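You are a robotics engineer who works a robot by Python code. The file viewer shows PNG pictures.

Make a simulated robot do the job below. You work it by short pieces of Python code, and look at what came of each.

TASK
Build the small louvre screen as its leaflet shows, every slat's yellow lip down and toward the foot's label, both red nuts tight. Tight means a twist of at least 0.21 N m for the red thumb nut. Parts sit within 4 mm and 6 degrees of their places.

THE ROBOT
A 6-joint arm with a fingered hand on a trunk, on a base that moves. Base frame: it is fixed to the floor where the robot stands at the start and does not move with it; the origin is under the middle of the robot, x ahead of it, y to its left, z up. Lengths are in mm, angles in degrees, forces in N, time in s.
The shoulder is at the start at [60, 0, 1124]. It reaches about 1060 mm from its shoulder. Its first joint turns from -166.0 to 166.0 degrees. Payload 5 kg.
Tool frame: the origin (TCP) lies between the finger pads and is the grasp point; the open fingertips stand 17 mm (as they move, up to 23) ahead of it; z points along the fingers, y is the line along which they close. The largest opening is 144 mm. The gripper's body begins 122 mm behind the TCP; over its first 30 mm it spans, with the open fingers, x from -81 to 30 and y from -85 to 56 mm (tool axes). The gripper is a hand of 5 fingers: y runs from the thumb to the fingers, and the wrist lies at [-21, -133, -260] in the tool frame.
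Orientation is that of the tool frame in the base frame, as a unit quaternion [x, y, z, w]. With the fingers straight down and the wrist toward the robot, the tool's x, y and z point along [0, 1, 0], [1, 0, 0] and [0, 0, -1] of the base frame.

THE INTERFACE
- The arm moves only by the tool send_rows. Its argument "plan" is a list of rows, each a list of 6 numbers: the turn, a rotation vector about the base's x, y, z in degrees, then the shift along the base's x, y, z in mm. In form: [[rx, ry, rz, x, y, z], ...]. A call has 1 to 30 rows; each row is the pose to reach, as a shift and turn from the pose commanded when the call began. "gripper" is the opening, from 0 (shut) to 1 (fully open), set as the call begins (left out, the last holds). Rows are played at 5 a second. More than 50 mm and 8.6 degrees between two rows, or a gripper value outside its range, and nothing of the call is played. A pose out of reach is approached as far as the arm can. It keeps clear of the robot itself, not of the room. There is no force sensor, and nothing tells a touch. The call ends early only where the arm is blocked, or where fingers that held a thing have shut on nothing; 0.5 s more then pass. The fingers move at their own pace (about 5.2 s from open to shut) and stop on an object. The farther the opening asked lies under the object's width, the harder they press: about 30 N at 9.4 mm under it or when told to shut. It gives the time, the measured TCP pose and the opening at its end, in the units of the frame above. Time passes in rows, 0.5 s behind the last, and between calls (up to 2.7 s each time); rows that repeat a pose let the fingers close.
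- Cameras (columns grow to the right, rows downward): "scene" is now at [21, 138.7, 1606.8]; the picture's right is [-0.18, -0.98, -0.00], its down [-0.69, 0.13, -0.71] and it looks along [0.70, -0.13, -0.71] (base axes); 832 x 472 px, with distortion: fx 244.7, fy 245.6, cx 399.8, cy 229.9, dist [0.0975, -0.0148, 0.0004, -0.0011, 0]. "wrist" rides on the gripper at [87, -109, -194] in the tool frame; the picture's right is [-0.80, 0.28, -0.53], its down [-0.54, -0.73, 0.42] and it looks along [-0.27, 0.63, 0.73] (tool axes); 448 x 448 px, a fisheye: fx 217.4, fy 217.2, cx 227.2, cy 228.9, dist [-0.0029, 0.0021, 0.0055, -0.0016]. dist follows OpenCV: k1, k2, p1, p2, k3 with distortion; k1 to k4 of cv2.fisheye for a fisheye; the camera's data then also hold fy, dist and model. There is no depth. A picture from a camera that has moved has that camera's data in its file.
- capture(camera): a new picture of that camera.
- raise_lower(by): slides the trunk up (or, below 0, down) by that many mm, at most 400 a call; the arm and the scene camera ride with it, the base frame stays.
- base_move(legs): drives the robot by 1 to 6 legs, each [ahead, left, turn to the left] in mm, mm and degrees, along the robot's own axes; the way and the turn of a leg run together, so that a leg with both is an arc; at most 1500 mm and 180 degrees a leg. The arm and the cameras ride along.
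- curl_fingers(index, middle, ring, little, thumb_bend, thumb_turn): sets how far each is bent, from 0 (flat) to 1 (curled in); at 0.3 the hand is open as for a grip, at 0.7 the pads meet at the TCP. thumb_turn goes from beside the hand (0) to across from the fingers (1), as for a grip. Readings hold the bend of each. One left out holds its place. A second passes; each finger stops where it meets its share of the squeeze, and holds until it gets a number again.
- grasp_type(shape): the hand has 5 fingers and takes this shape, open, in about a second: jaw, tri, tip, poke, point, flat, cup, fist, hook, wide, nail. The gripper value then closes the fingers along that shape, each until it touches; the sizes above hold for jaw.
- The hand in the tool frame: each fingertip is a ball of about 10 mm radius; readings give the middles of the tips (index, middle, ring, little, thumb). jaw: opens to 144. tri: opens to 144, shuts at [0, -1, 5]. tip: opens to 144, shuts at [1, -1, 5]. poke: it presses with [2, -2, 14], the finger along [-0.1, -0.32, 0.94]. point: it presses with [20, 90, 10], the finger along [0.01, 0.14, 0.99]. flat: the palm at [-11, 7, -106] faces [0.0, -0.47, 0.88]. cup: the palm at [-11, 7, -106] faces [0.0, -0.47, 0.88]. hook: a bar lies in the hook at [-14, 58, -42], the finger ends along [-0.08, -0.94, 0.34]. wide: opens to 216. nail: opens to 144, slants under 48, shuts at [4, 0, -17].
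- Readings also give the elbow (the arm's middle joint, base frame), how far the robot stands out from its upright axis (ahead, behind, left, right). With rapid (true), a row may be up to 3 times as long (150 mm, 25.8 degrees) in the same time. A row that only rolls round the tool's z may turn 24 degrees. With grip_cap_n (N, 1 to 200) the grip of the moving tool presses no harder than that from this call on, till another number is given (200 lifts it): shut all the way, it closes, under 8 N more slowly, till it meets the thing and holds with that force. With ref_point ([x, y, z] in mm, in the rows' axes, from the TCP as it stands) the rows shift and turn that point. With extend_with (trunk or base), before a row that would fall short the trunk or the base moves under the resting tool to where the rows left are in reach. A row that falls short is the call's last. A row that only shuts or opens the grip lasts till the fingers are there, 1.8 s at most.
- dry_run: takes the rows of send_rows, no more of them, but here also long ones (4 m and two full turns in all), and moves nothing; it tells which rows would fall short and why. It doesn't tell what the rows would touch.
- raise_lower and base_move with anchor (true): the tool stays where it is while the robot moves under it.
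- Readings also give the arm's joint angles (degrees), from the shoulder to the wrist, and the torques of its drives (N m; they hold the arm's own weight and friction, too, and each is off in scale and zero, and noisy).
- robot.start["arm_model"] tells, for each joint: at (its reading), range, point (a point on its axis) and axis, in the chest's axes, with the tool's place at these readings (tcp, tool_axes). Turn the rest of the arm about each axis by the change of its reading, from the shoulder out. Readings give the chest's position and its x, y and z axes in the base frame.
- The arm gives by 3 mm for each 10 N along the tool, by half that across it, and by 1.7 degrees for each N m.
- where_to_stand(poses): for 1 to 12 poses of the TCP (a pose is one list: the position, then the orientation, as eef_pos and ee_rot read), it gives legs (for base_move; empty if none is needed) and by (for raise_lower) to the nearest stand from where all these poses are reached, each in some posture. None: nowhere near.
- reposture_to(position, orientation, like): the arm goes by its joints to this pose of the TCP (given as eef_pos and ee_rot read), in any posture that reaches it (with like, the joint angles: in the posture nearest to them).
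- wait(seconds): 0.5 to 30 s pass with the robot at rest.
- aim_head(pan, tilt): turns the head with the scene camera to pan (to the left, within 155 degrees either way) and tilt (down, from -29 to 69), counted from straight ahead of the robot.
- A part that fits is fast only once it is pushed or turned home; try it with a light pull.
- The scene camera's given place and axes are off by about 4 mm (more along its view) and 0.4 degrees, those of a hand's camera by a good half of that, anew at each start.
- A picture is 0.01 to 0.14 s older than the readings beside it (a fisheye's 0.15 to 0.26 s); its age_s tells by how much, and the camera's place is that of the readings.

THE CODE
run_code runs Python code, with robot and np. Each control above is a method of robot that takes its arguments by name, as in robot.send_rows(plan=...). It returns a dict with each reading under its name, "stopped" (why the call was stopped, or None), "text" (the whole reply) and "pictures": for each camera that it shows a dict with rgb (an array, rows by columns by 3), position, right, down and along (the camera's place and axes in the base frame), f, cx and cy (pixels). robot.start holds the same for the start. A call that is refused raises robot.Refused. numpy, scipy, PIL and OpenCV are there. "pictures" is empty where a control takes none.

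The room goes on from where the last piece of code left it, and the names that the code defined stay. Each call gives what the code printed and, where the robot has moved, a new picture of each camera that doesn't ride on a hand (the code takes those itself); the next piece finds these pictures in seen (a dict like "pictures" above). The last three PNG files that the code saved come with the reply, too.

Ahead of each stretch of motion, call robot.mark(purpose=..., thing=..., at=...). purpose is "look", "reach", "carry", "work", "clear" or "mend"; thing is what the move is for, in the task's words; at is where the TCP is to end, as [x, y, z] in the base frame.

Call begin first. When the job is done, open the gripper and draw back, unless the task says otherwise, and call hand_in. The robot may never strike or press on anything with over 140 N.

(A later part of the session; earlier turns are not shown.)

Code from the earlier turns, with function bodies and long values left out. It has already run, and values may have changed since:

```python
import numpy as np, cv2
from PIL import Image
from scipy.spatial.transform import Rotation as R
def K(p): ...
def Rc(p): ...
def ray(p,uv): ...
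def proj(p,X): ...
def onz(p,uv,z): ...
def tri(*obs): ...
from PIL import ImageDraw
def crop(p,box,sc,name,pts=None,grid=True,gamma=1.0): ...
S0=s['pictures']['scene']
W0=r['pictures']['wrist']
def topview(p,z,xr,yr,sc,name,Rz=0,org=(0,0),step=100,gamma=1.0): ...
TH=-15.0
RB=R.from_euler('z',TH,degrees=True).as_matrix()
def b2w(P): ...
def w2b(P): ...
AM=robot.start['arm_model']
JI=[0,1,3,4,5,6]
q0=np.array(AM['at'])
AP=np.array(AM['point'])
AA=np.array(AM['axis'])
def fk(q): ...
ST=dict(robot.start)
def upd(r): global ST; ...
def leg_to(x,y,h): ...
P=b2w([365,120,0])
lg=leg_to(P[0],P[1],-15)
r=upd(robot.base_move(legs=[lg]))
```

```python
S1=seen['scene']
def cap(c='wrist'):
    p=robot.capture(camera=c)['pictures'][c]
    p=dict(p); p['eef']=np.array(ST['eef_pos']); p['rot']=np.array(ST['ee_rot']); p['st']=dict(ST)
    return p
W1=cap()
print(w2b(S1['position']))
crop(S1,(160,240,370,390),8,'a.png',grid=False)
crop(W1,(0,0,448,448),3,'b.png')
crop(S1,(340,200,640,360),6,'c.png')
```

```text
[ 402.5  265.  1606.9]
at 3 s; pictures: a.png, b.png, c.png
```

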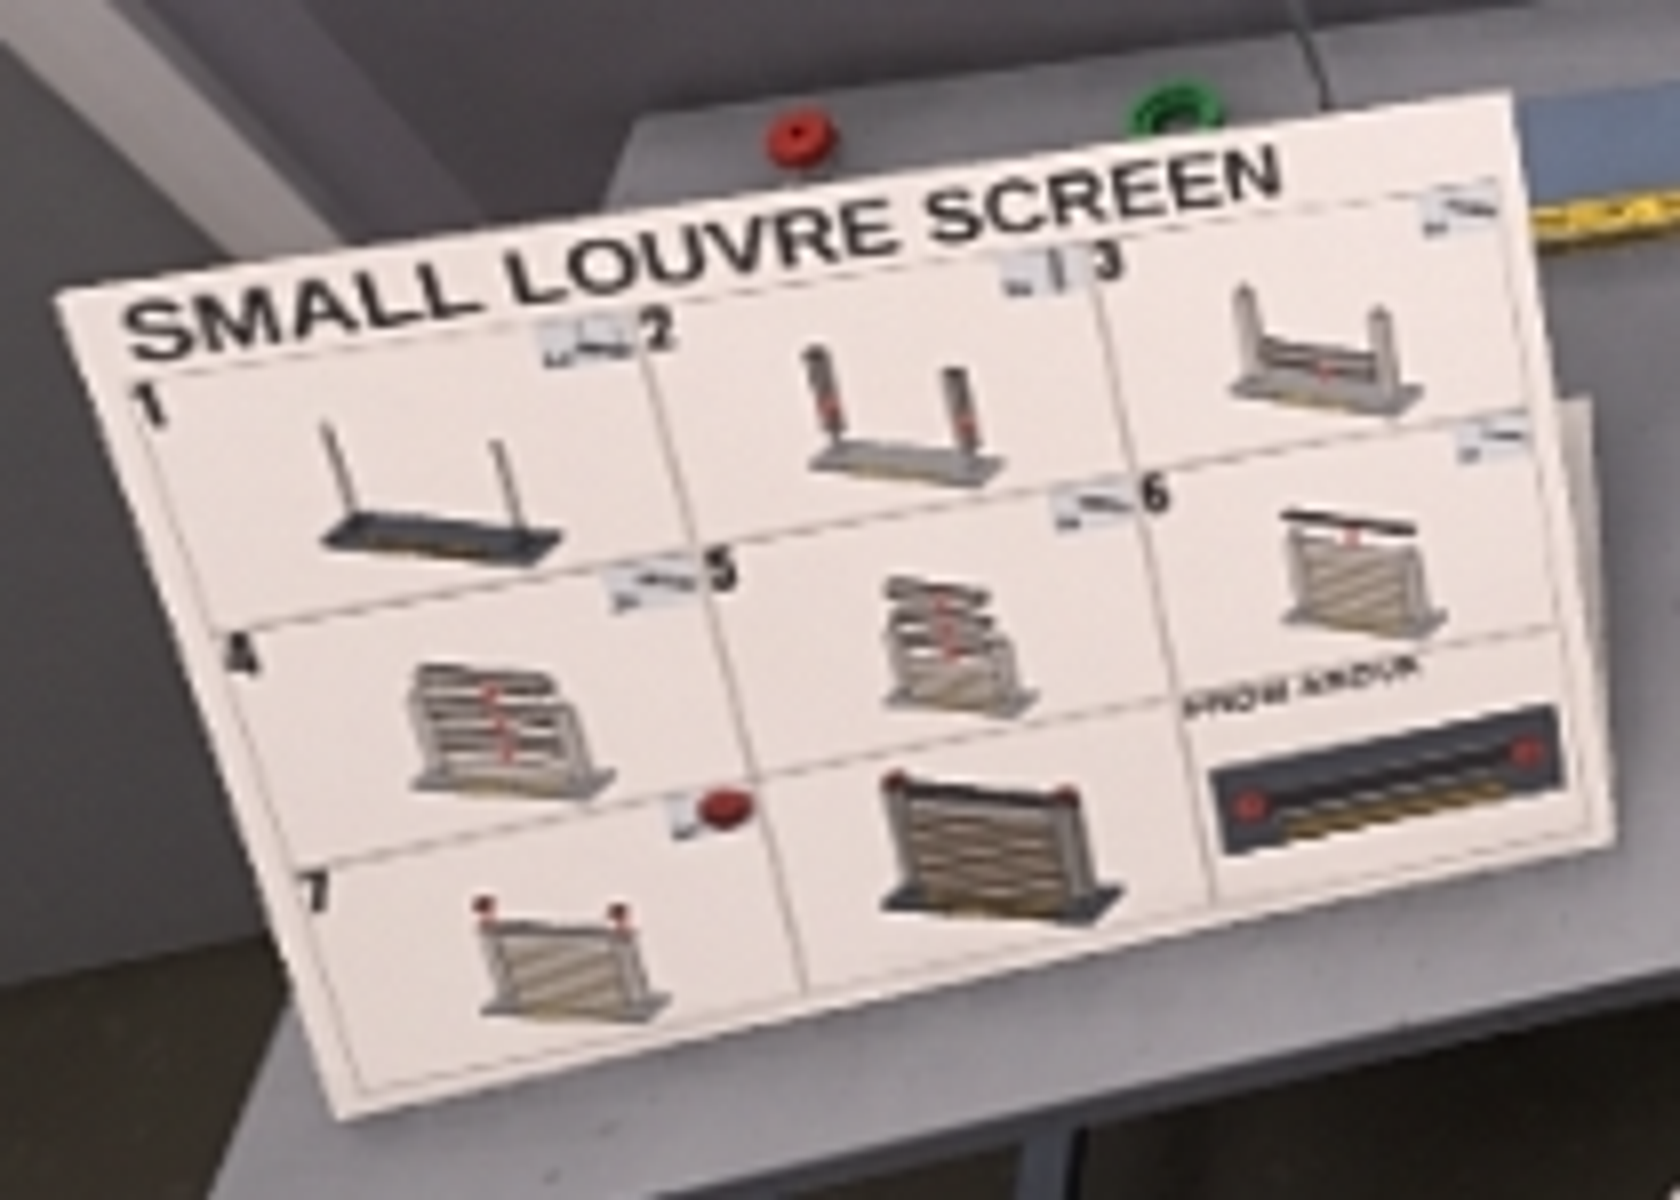

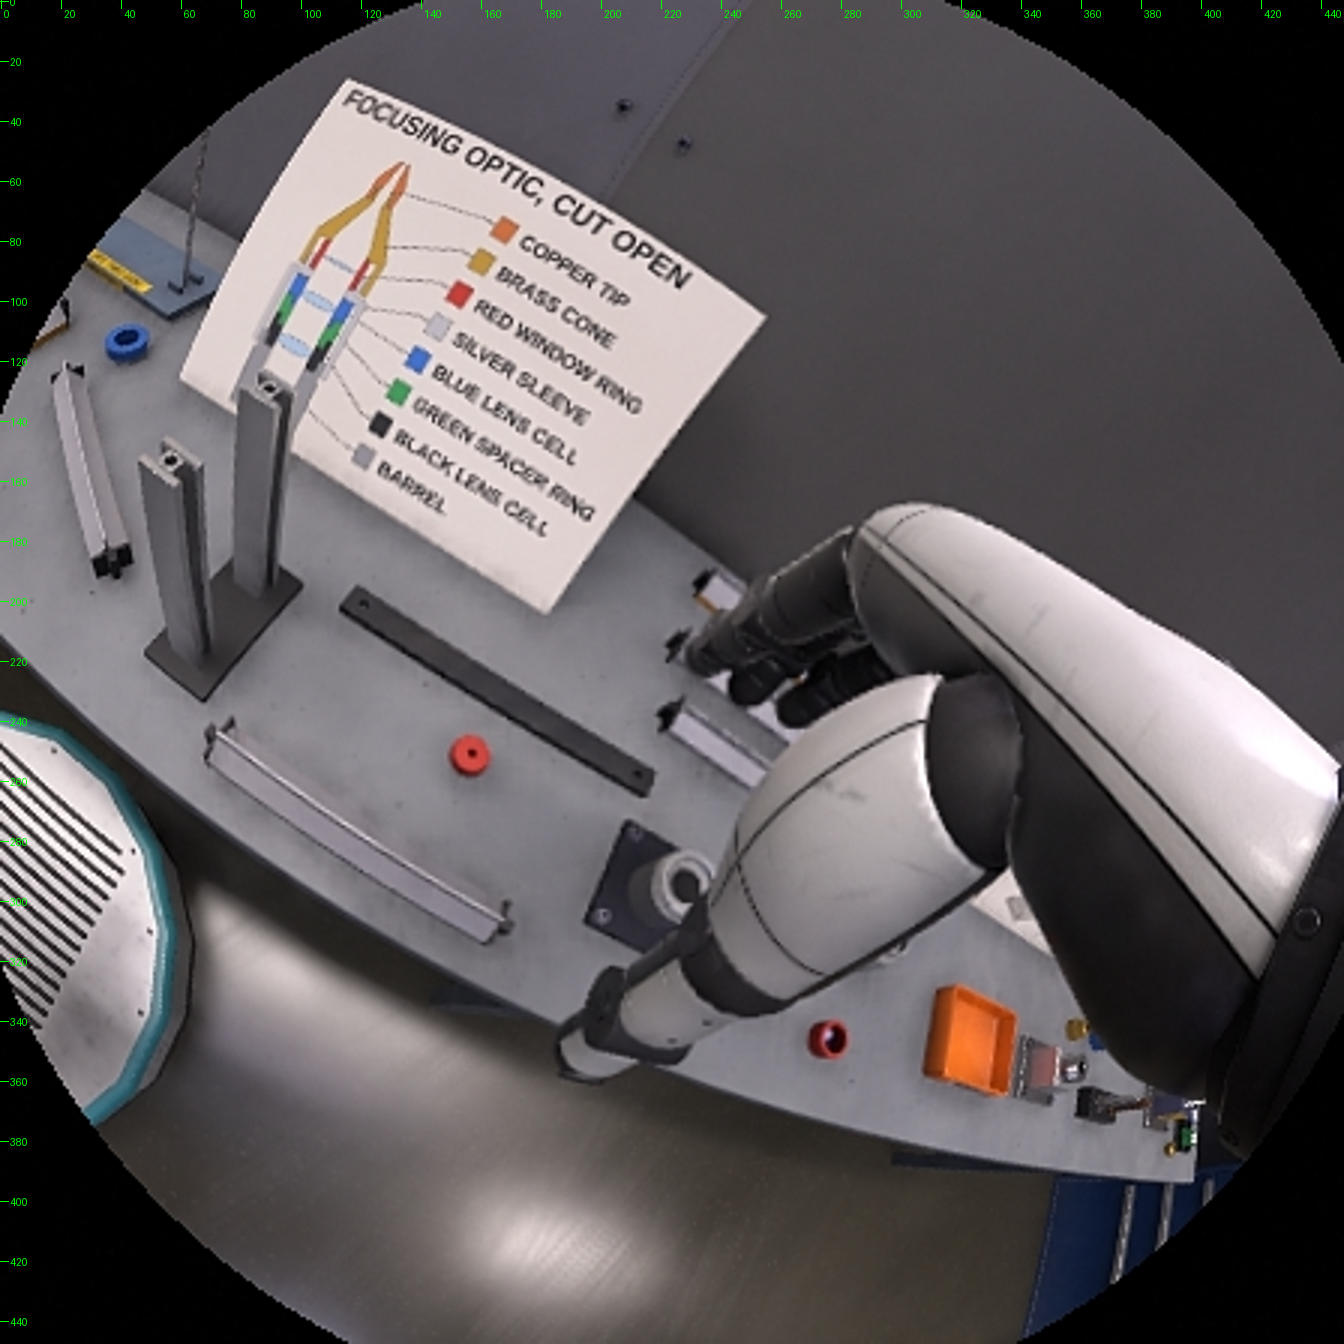

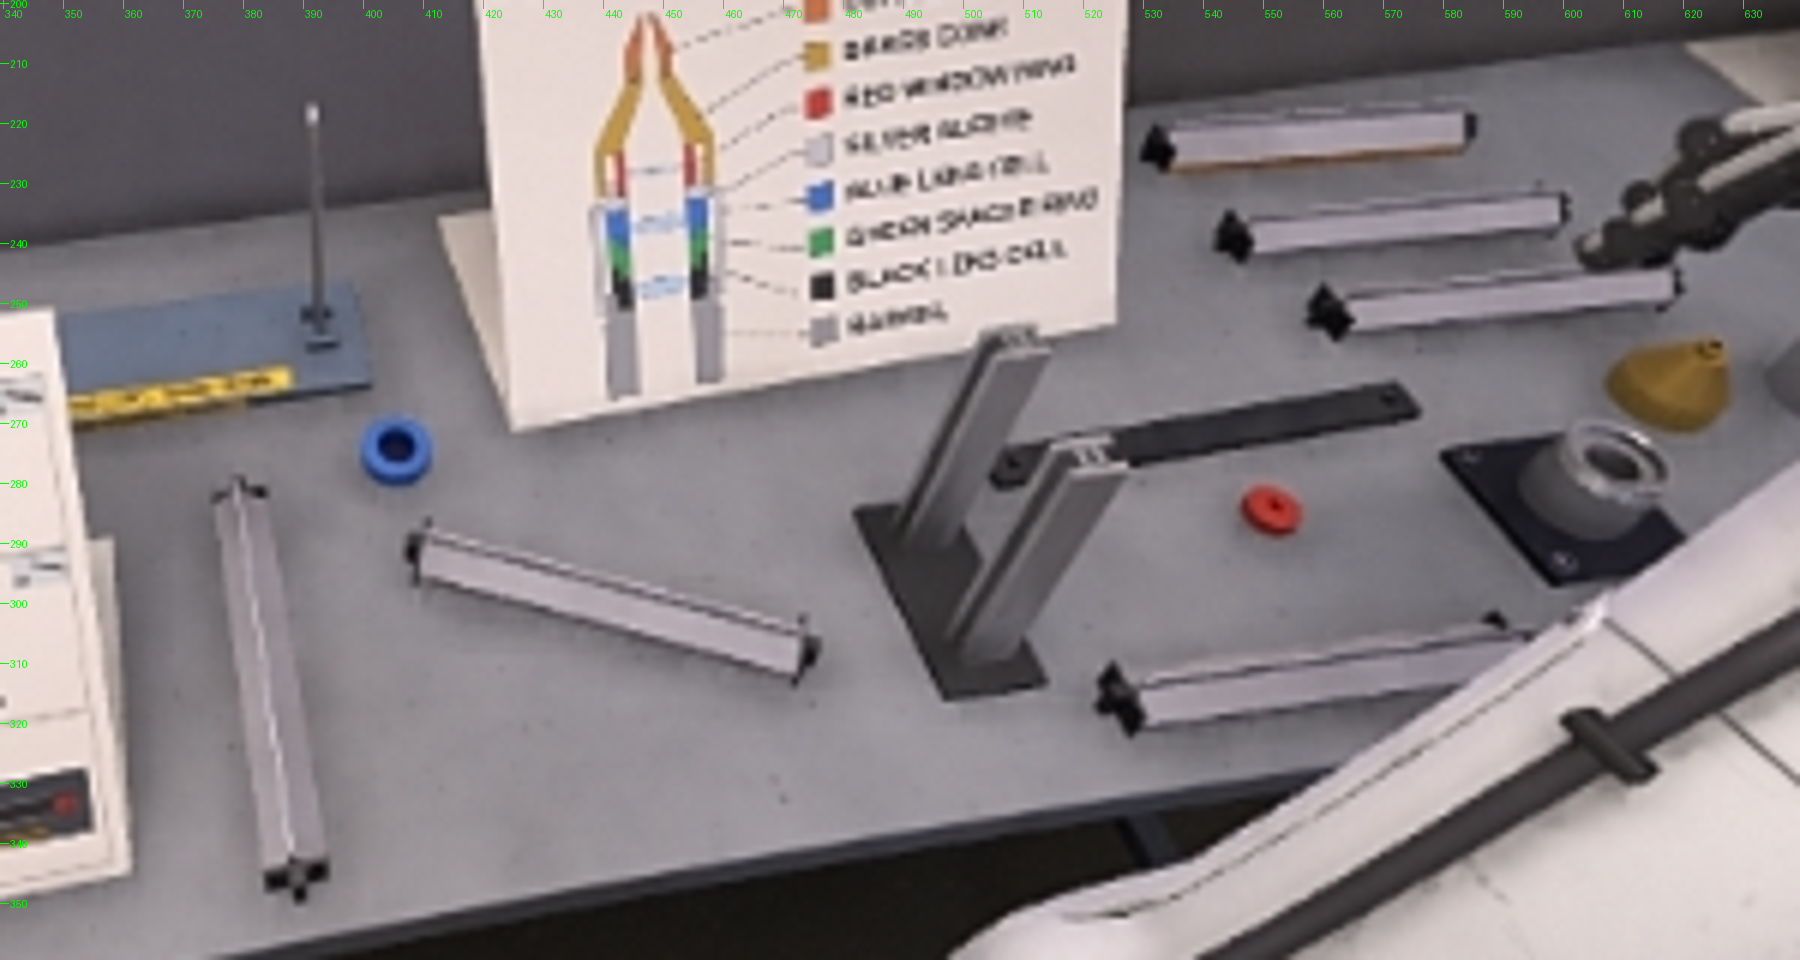

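```python
crop(W1,(20,110,120,240),10,'a.png')
crop(W1,(60,180,230,320),9,'b.png')
LF=[]
for n,a,b in [('tl',(265,159.3),(166.3,276.3)),('tr',(369.5,165),(348.3,250.8)),('br',(368.7,236.5),(361,344.8)),('bl',(272.5,231.3),(201.5,379.5)),('rodR',(407.5,157.5),(391.5,218.5)),('blue',(412,206),(405.5,274.3)),('nut1',(526.2,230),(551.3,284.3))]:
    X,e=tri((S0,a),(S1,b)); print(n,w2b(X),e); LF.append(X)
LF=np.array(LF[:4])
def headcam(p,st,pan,tilt):
    q=dict(p); h=st['robot x, y, heading'][2]
    M=R.from_euler('ZY',[h+pan,tilt],degrees=True).as_matrix()
    q['along']=M[:,0]; q['right']=-M[:,1]; q['down']=-M[:,2]; return q
def bestaim(p,Q,n=6,marg=12,pans=range(-100,120,2)):
    out=[]
    for pan in pans:
        for tilt in range(-20,69,2):
            q=headcam(p,ST,pan,tilt)
            c=(Q-q['position'])@Rc(q)
            if (c[:,2]<0.45*np.linalg.norm(c,axis=1)).any(): continue
            uv=proj(q,Q)
            if (uv<marg).any() or (uv[:,0]>832-marg).any() or (uv[:,1]>472-marg).any(): continue
            out.append((cv2.contourArea(cv2.convexHull(uv.astype(np.float32))),pan,tilt))
    return sorted(out)[::-1][:n]
print(cv2.contourArea(proj(S1,LF).astype(np.float32)),bestaim(S1,LF),bestaim(S1,LF,pans=range(-60,20,2)))
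```

```text
tl [ 861.9  749.4 1089.2] [array([0.5, 0.2]), array([-1.2,  0. ])]
tr [ 855.5  327.3 1094.2] [array([ 0.3, -0.1]), array([-0.5,  0.2])]
br [708.5 330.1 834.2] [array([ 0.4, -0.1]), array([-0.5,  0.3])]
bl [711.1 749.8 830.9] [array([0.8, 0.1]), array([-1.5,  0.5])]
rodR [1017.8  183.5 1044.7] [array([ 0.1, -0.1]), array([-0.2,  0.1])]
blue [926.7 150.7 837.9] [array([ 0.3, -0.1]), array([-0.4,  0.3])]
nut1 [ 801.  -352.8  834.1] [array([ 0.3, -0.2]), array([-0.3,  0.2])]
17674.798380505177 [(29985.55518595781, 116, 66), (29809.747185960412, 118, 68), (29384.870905356685, -34, 52), (29218.90068238415, -32, 50), (28773.172271744348, 110, 62), (28762.35731971357, 108, 60)] [(29384.870905356685, -34, 52), (29218.90068238415, -32, 50), (28002.179828835942, -36, 56), (27801.27574079513, -34, 54), (27591.973248098802, -32, 52), (27384.205810509826, -30, 50)]
at 3 s; pictures: a.png, b.png
```

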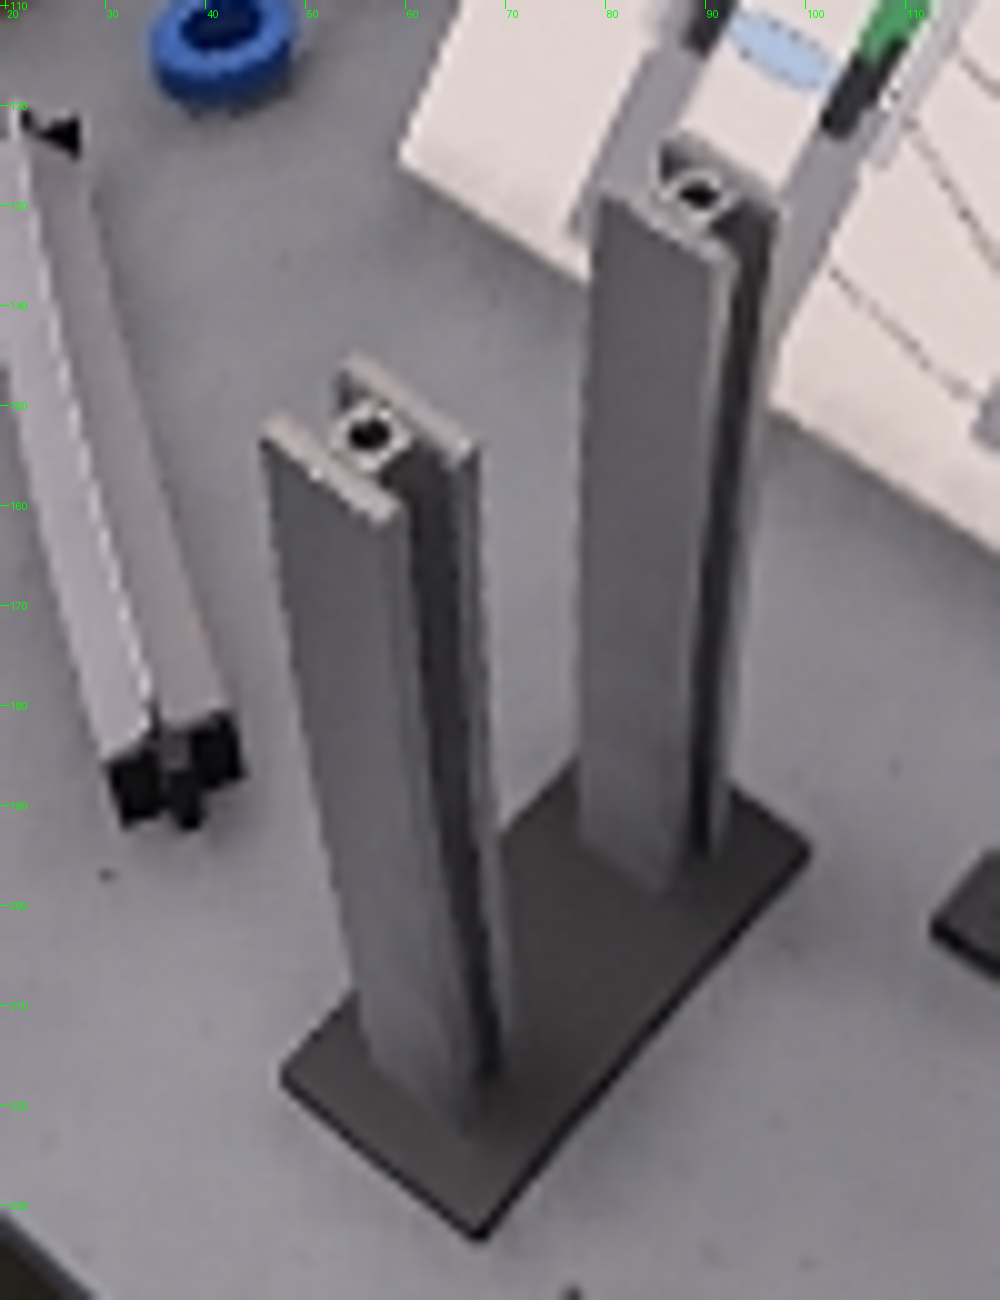

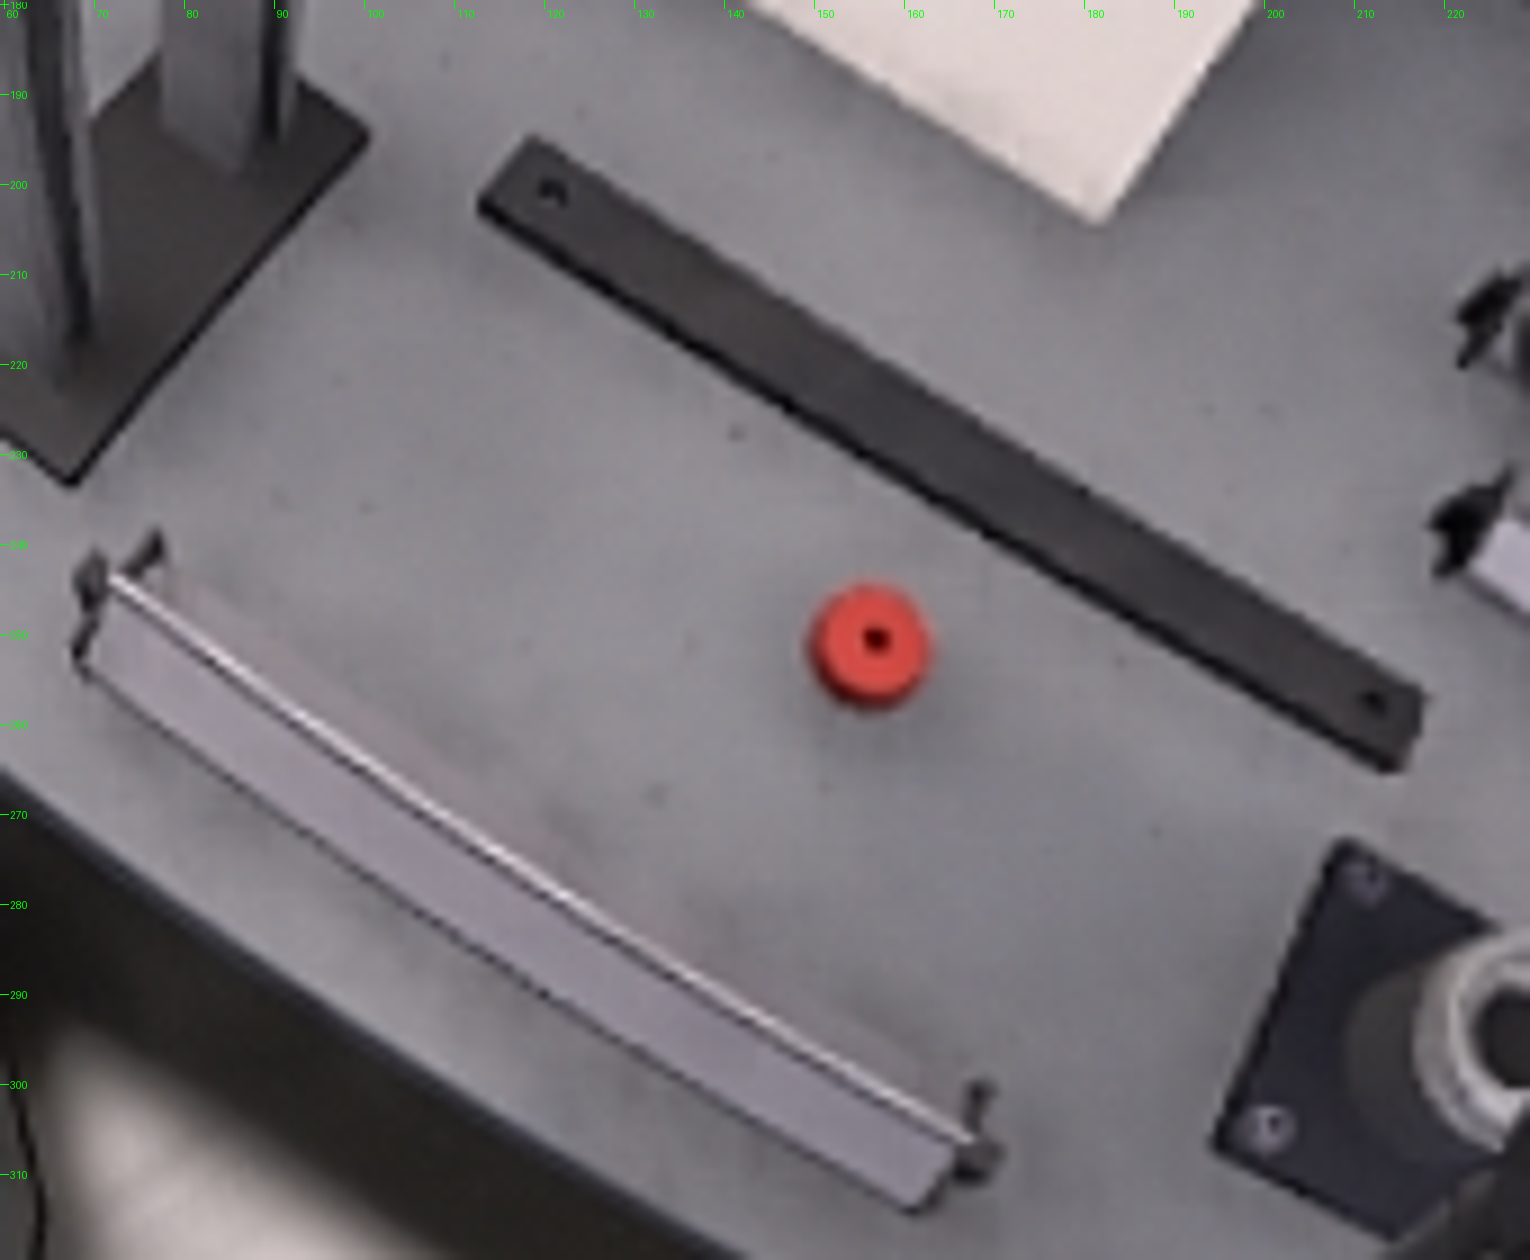

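```python
robot.mark(purpose='look',thing='leaflet of the small louvre screen',at=list(ST['eef_pos']))
r=upd(robot.aim_head(pan=-34,tilt=52)); print(r['text'])
S2=cap('scene')
def rectify(p,Q,W,H,name):
    a,b=np.meshgrid(np.linspace(-.02,1.02,W),np.linspace(-.02,1.02,H))
    P=(Q[0]*(1-a)[...,None]+Q[1]*a[...,None])*(1-b)[...,None]+(Q[3]*(1-a)[...,None]+Q[2]*a[...,None])*b[...,None]
    uv=proj(p,P).astype(np.float32)
    im=cv2.remap(p['rgb'],uv[...,0],uv[...,1],cv2.INTER_LANCZOS4); Image.fromarray(im).save(name); return im
_=rectify(S2,LF,1680,1200,'a.png')
```

```text
time_s: 3.9
eef_pos: [567.1, -584.0, 1066.6]
ee_rot: [0.791, 0.611, 0.001, -0.001]
width: 143.8
shape: jaw
bend: [0.3, 0.3, 0.3, 0.3, 0.3, 0.97]
fingertips: [[9.1, 80.5, 5.0], [-15.4, 81.6, 5.9], [-39.3, 83.5, -0.3], [-61.5, 80.3, -25.6], [0.0, -83.8, 3.2]]
joint angles: [78.0, 24.0, 0.0, 86.2, 17.3, 79.1, -115.6]
joint torques: [1.43, -29.5, -0.02, -17.39, 2.22, 0.87, -0.25]
elbow: [452.4, -173.8, 1431.6]
trunk travel left (down, up): [-533.0, 57.0]
robot x, y, heading: [399.5, 20.1, -14.8]
stands out: [421.0, 319.0, 319.0, 634.0]
chest position: [402.0, 22.4, 1123.9]
chest axes: [[0.9674, -0.2532, -0.0001], [0.2532, 0.9674, 0.0012], [-0.0002, -0.0012, 1.0]]
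head pan, tilt: [-33.9, 52.0]
at 4 s; pictures: scene, a.png
```

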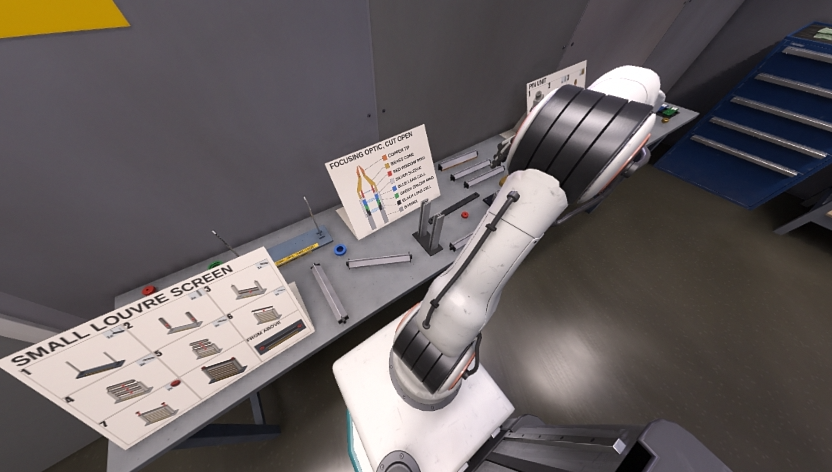

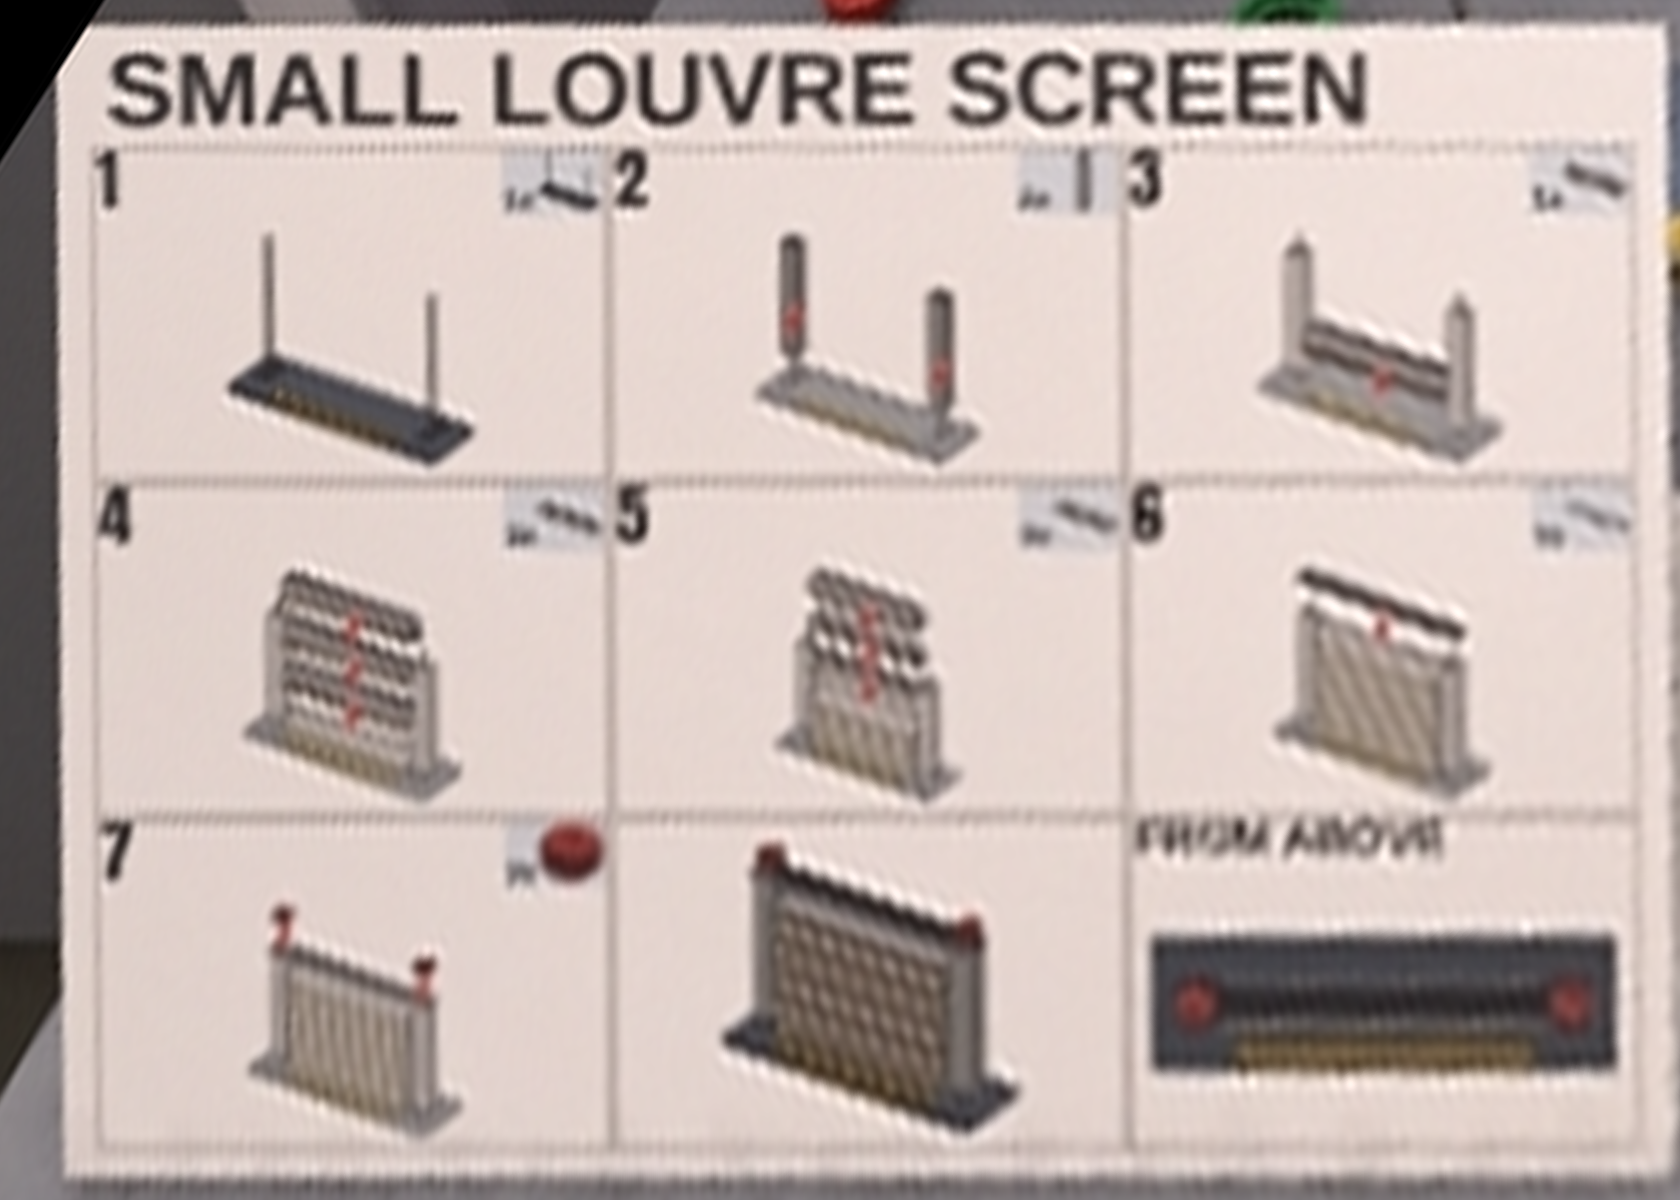

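```python
from scipy.spatial.transform import Slerp
from scipy.ndimage import gaussian_filter1d, gaussian_filter, map_coordinates
RD=np.array([[0,1,0],[1,0,0],[0,0,-1.]]).T      # tool down in bench frame
def Rt(yaw=0,rx=0,ry=0):
    # tool orientation in bench frame: yaw about up, then turns about tool x, y
    return R.from_euler('z',yaw,degrees=True).as_matrix()@RD@R.from_euler('XY',[rx,ry],degrees=True).as_matrix()
def meas(st=None):
    st=st or ST
    return w2b(st['eef_pos']), RB.T@R.from_quat(st['ee_rot']).as_matrix()
def ang(M):
    e=R.from_matrix(RD.T@M).as_euler('ZXY',degrees=True); return np.array([-e[0],e[1],e[2]])
def tob(p):
    # picture with its pose in the bench frame
    if p.get('bench'): return p
    q=dict(p)
    for k in('position','right','down','along'): q[k]=w2b(p[k])
    q['bench']=True; return q
S0,S1,S2,W0,W1=[tob(p) for p in(S0,S1,S2,W0,W1)]
LF=w2b(LF)
PICS=[]
def cap(c='wrist'):
    r=robot.capture(camera=c); p=tob(dict(r['pictures'][c])); p['st']=dict(ST); p['cmd']=(CMD[0].copy(),CMD[1].copy()); p['cam']=c
    PICS.append(p); return p
CMD=list(meas())
print(CMD[0],ang(CMD[1]))
for p,st in((W0,robot.start),(W1,W1['st']),(cap(),ST)):
    t,M=meas(st); print((p['position']-t)@M, np.round(M.T@Rc(p),4).tolist())
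def path(wps,v=170,w=35,n=None,blend=25,start=None,acc=0.5):
    # wps: list of (pos, rot); smooth path with rounded corners, eased ends
    P=[(start or CMD)[0]]+[np.array(a,float) for a,b in wps]; Rs=[(start or CMD)[1]]
    for a,b in wps: Rs.append(Rs[-1] if b is None else b)
    Rs=R.from_matrix(np.array(Rs)); P=np.array(P)
    d=np.maximum(np.linalg.norm(np.diff(P,axis=0),axis=1)/v,np.degrees((Rs[1:]*Rs[:-1].inv()).magnitude())/w)+1e-6
    t=np.r_[0,np.cumsum(d)]; T=t[-1]
    tt=np.linspace(0,T,600)
    PP=np.stack([np.interp(tt,t,P[:,i]) for i in range(3)],1)
    Q=Slerp(t,Rs)(np.clip(tt,0,T)).as_quat()
    for i in range(1,len(Q)):
        if Q[i]@Q[i-1]<0: Q[i]*=-1
    A=np.c_[PP,Q]
    if len(wps)>1 and blend>0:
        k=int(min(blend/v/T*600,250))
        if k>0:
            E=np.r_[2*A[0]-A[k:0:-1],A,2*A[-1]-A[-2:-k-2:-1]]
            A=np.stack([np.convolve(E[:,i],np.ones(2*k+1)/(2*k+1),'valid') for i in range(7)],1)
    ta=min(acc,T); Tt=T+ta
    if n is None: n=max(2,int(np.ceil(Tt*5)))
    x=np.arange(1,n+1)/n*Tt
    s=np.where(x<ta,x*x/2/ta,np.where(x>Tt-ta,T-(Tt-x)**2/2/ta,x-ta/2))
    B=np.stack([np.interp(s,tt,A[:,i]) for i in range(7)],1)
    return [(b[:3],R.from_quat(b[3:]).as_matrix()) for b in B]
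def torows(poses,c=None):
    c=c or CMD
    return [np.r_[b2w(R.from_matrix(M@c[1].T).as_rotvec(degrees=True)),b2w(p-c[0])].round(3).tolist() for p,M in poses]
def show():
    t,M=meas()
    print('t',ST['time_s'],'pos',t,'ang',np.round(ang(M),2).tolist(),'cmd',CMD[0],np.round(ang(CMD[1]),2).tolist(),'w',ST['width'],'stop',ST['stopped'])
    print('  q',ST['joint angles'],'tq',ST['joint torques'],'chest z',ST['chest position'][2]); print('  tips',ST['fingertips'],ST['bend'])
LOG=[]
def play(poses,quiet=False,**kw):
    global CMD
    for i in range(0,len(poses),30):
        ch=poses[i:i+30]
        r=upd(robot.send_rows(plan=torows(ch),**kw))
        CMD=[ch[-1][0].copy(),ch[-1][1].copy()]
        LOG.append((dict(ST),CMD))
        t,M=meas()
        if r['stopped'] or np.linalg.norm(t-CMD[0])>12:
            print(r['text']); show(); raise RuntimeError('stopped')
    if not quiet: show()
    return r
def go(wps,v=170,w=35,n=None,blend=25,hold=0,acc=0.5,**kw):
    ps=path(wps,v,w,n,blend,acc=acc); ps+= [ps[-1]]*hold
    return play(ps,**kw)
def dry(wps,**kw):
    ps=path(wps,n=30,**kw); print(robot.dry_run(plan=torows(ps))['text'])
print(tri((W0,(185,97)),(W1,(56.3,152.8))))
print(tri((W0,(185,97)),(W1,(56.3,152.8)),(S1,(520.8,275.2))))
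print(tri((W0,(202,94.5)),(W1,(89.3,128.8)),(S1,(508,255.5))))
print(tri((W0,(159.5,159)),(W1,(67.3,233.4)),(S1,(514,313.5))))
dry([([743,-138,1068],Rt())])
```

```text
[ 698.9 -417.3 1066.6] [0.4 0.  0.2]
[  85.7 -109.2 -193.6] [[-0.7966, -0.5408, -0.2702], [0.2812, -0.7272, 0.6262], [-0.5351, 0.4228, 0.7313]]
[  86.5 -110.1 -193.9] [[-0.7963, -0.5426, -0.2675], [0.284, -0.7257, 0.6266], [-0.5342, 0.423, 0.732]]
[  86.1 -109.4 -192.7] [[-0.7963, -0.5426, -0.2675], [0.2839, -0.7256, 0.6268], [-0.5342, 0.4231, 0.7319]]
(array([ 735. , -146.2, 1017.4]), [array([0.1, 0.2]), array([-0.3, -0.3])])
(array([ 741.8, -143. , 1015. ]), [array([ 0.6, -0. ]), array([ 1.7, -2.8]), array([0.3, 2.1])])
(array([ 814.1, -142.7, 1014.2]), [array([ 0.6, -0.2]), array([ 1.7, -2.1]), array([-0.1,  1.9])])
(array([ 717.3, -174.5,  826.3]), [array([ 0.2, -0.3]), array([ 1.3, -2.3]), array([0.8, 2. ])])
every row is in reach
fingertips at the last pose, as now bent (base frame): [[763.0, -337.0, 1063.0], [757.0, -361.0, 1062.0], [752.0, -384.0, 1068.0], [744.0, -404.0, 1094.0], [602.0, -303.0, 1065.0]]
at 4 s; pictures: scene
```

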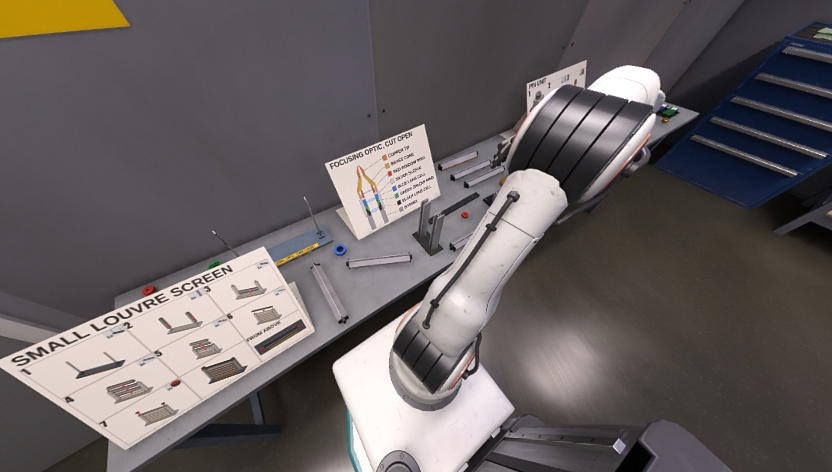

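```python
def mark(purpose,thing,at): robot.mark(purpose=purpose,thing=thing,at=[float(x) for x in b2w(at).round(1)])
print(W1['position'],PICS[-1]['position'])
mark('reach','first post',[738,-141,1000])
upd(robot.grasp_type(shape='tri'))
go([([738,-141,1062],Rt())],v=130,gripper=44/144)
W2=cap(); crop(W2,(0,0,448,448),3,'a.png')
t,M=meas(); print((W2['position']-t)@M,(W2['position']-CMD[0])@CMD[1])
```

```text
[ 588.6 -332.8 1259.6] [ 589.  -332.5 1259.6]
t 8.1 pos [ 737.4 -140.3 1062.8] ang [0.21, 0.03, -0.41] cmd [ 738. -141. 1062.] [0.0, 0.0, -0.0] w 44.1 stop None
  q [60.8, -14.9, 0.0, 132.1, 26.2, 59.5, -100.7] tq [2.26, -12.38, 0.09, -17.29, 1.78, 0.4, -0.24] chest z 1124.0
  tips [[11.7, 31.6, 6.3], [-12.4, 31.4, 5.3], [-34.5, -9.7, -79.5], [-51.9, -10.8, -86.8], [0.2, -32.9, 3.6]] [0.57, 0.58, 0.95, 0.96, 0.58, 1.0]
[  85.6 -109.  -193.9] [  87.3 -109.8 -194.1]
at 8 s; pictures: scene, a.png
```

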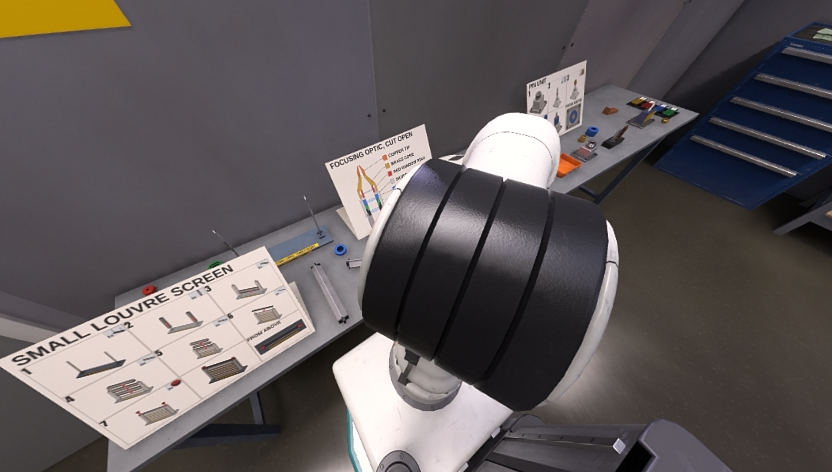

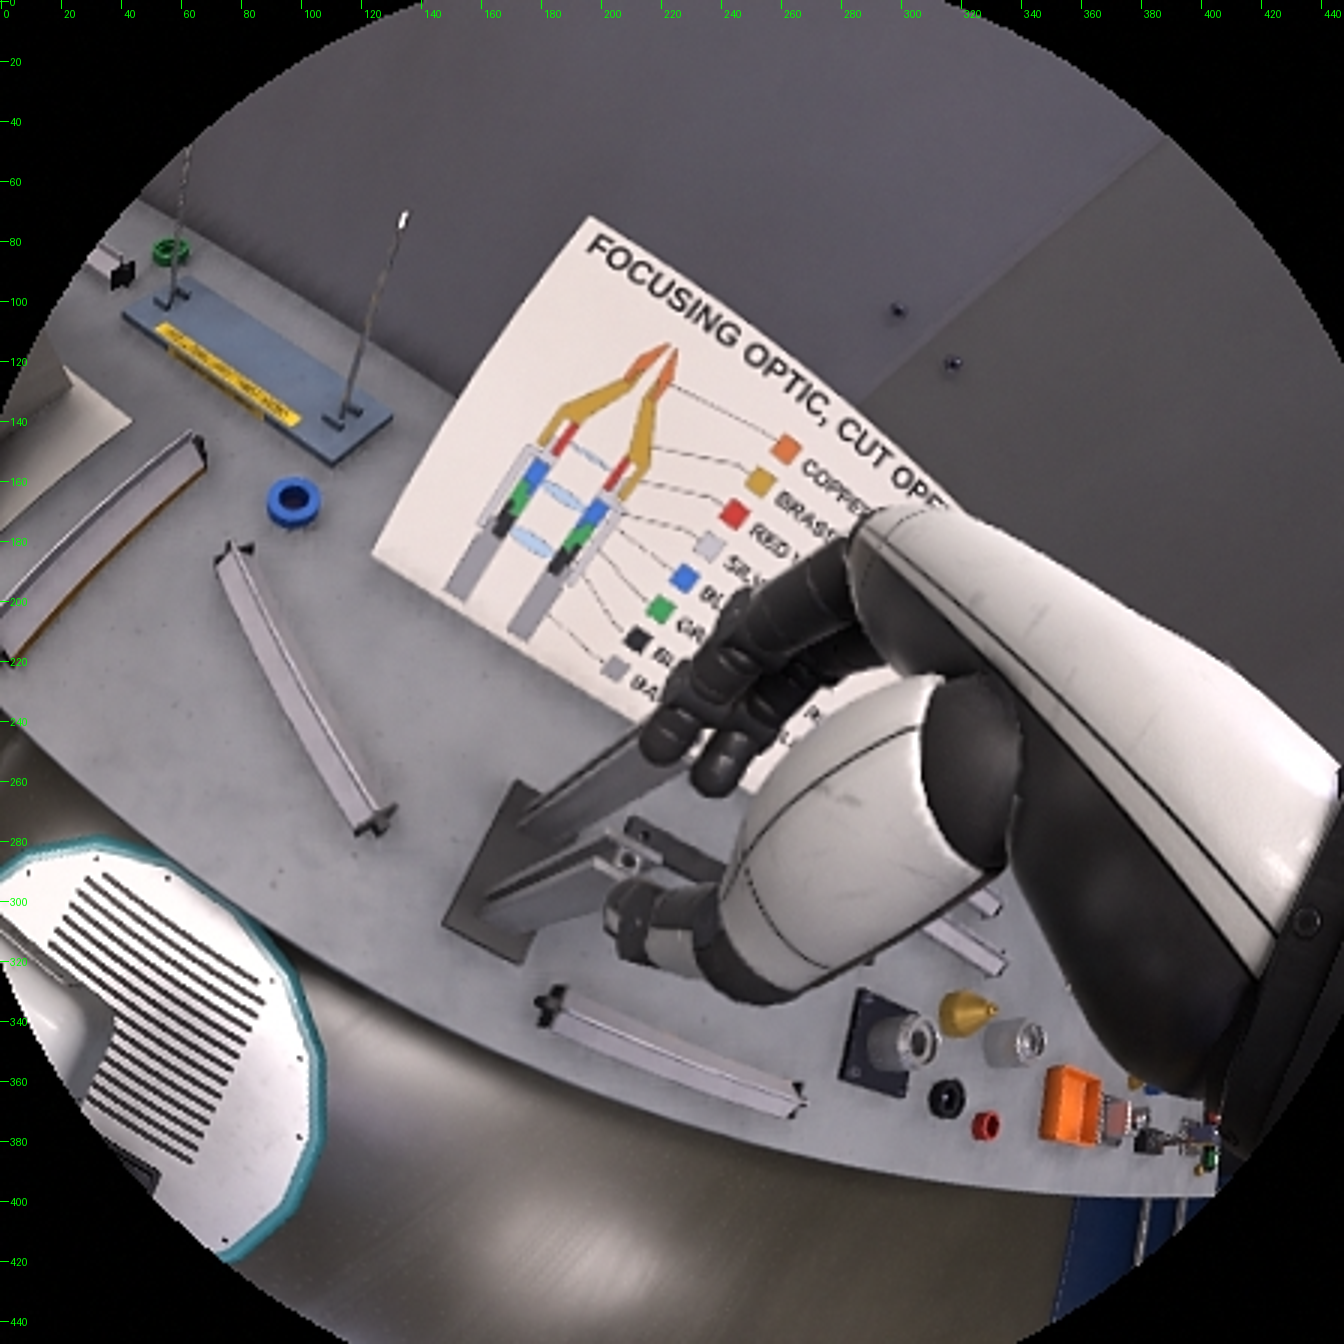

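```python
CAMT=np.array([86.2,-109.4,-193.7]); t,M=meas(W1['st']); CAMR=M.T@Rc(W1)
def toolpose(p):
    M=Rc(p)@CAMR.T; return p['position']-M@CAMT, M
t,M=toolpose(W2); print(t,ang(M))
tips=t+np.array(ST['fingertips'])@M.T
crop(W2,(140,220,260,330),12,'a.png',pts=proj(W2,tips),gamma=0.7)
crop(W2,(30,50,150,190),10,'b.png',gamma=0.8)
crop(W1,(20,30,130,140),12,'c.png',gamma=0.8)
```

```text
[ 737.5 -140.7 1062.7] [ 0.2  0.1 -0.3]
at 8 s; pictures: a.png, b.png, c.png
```

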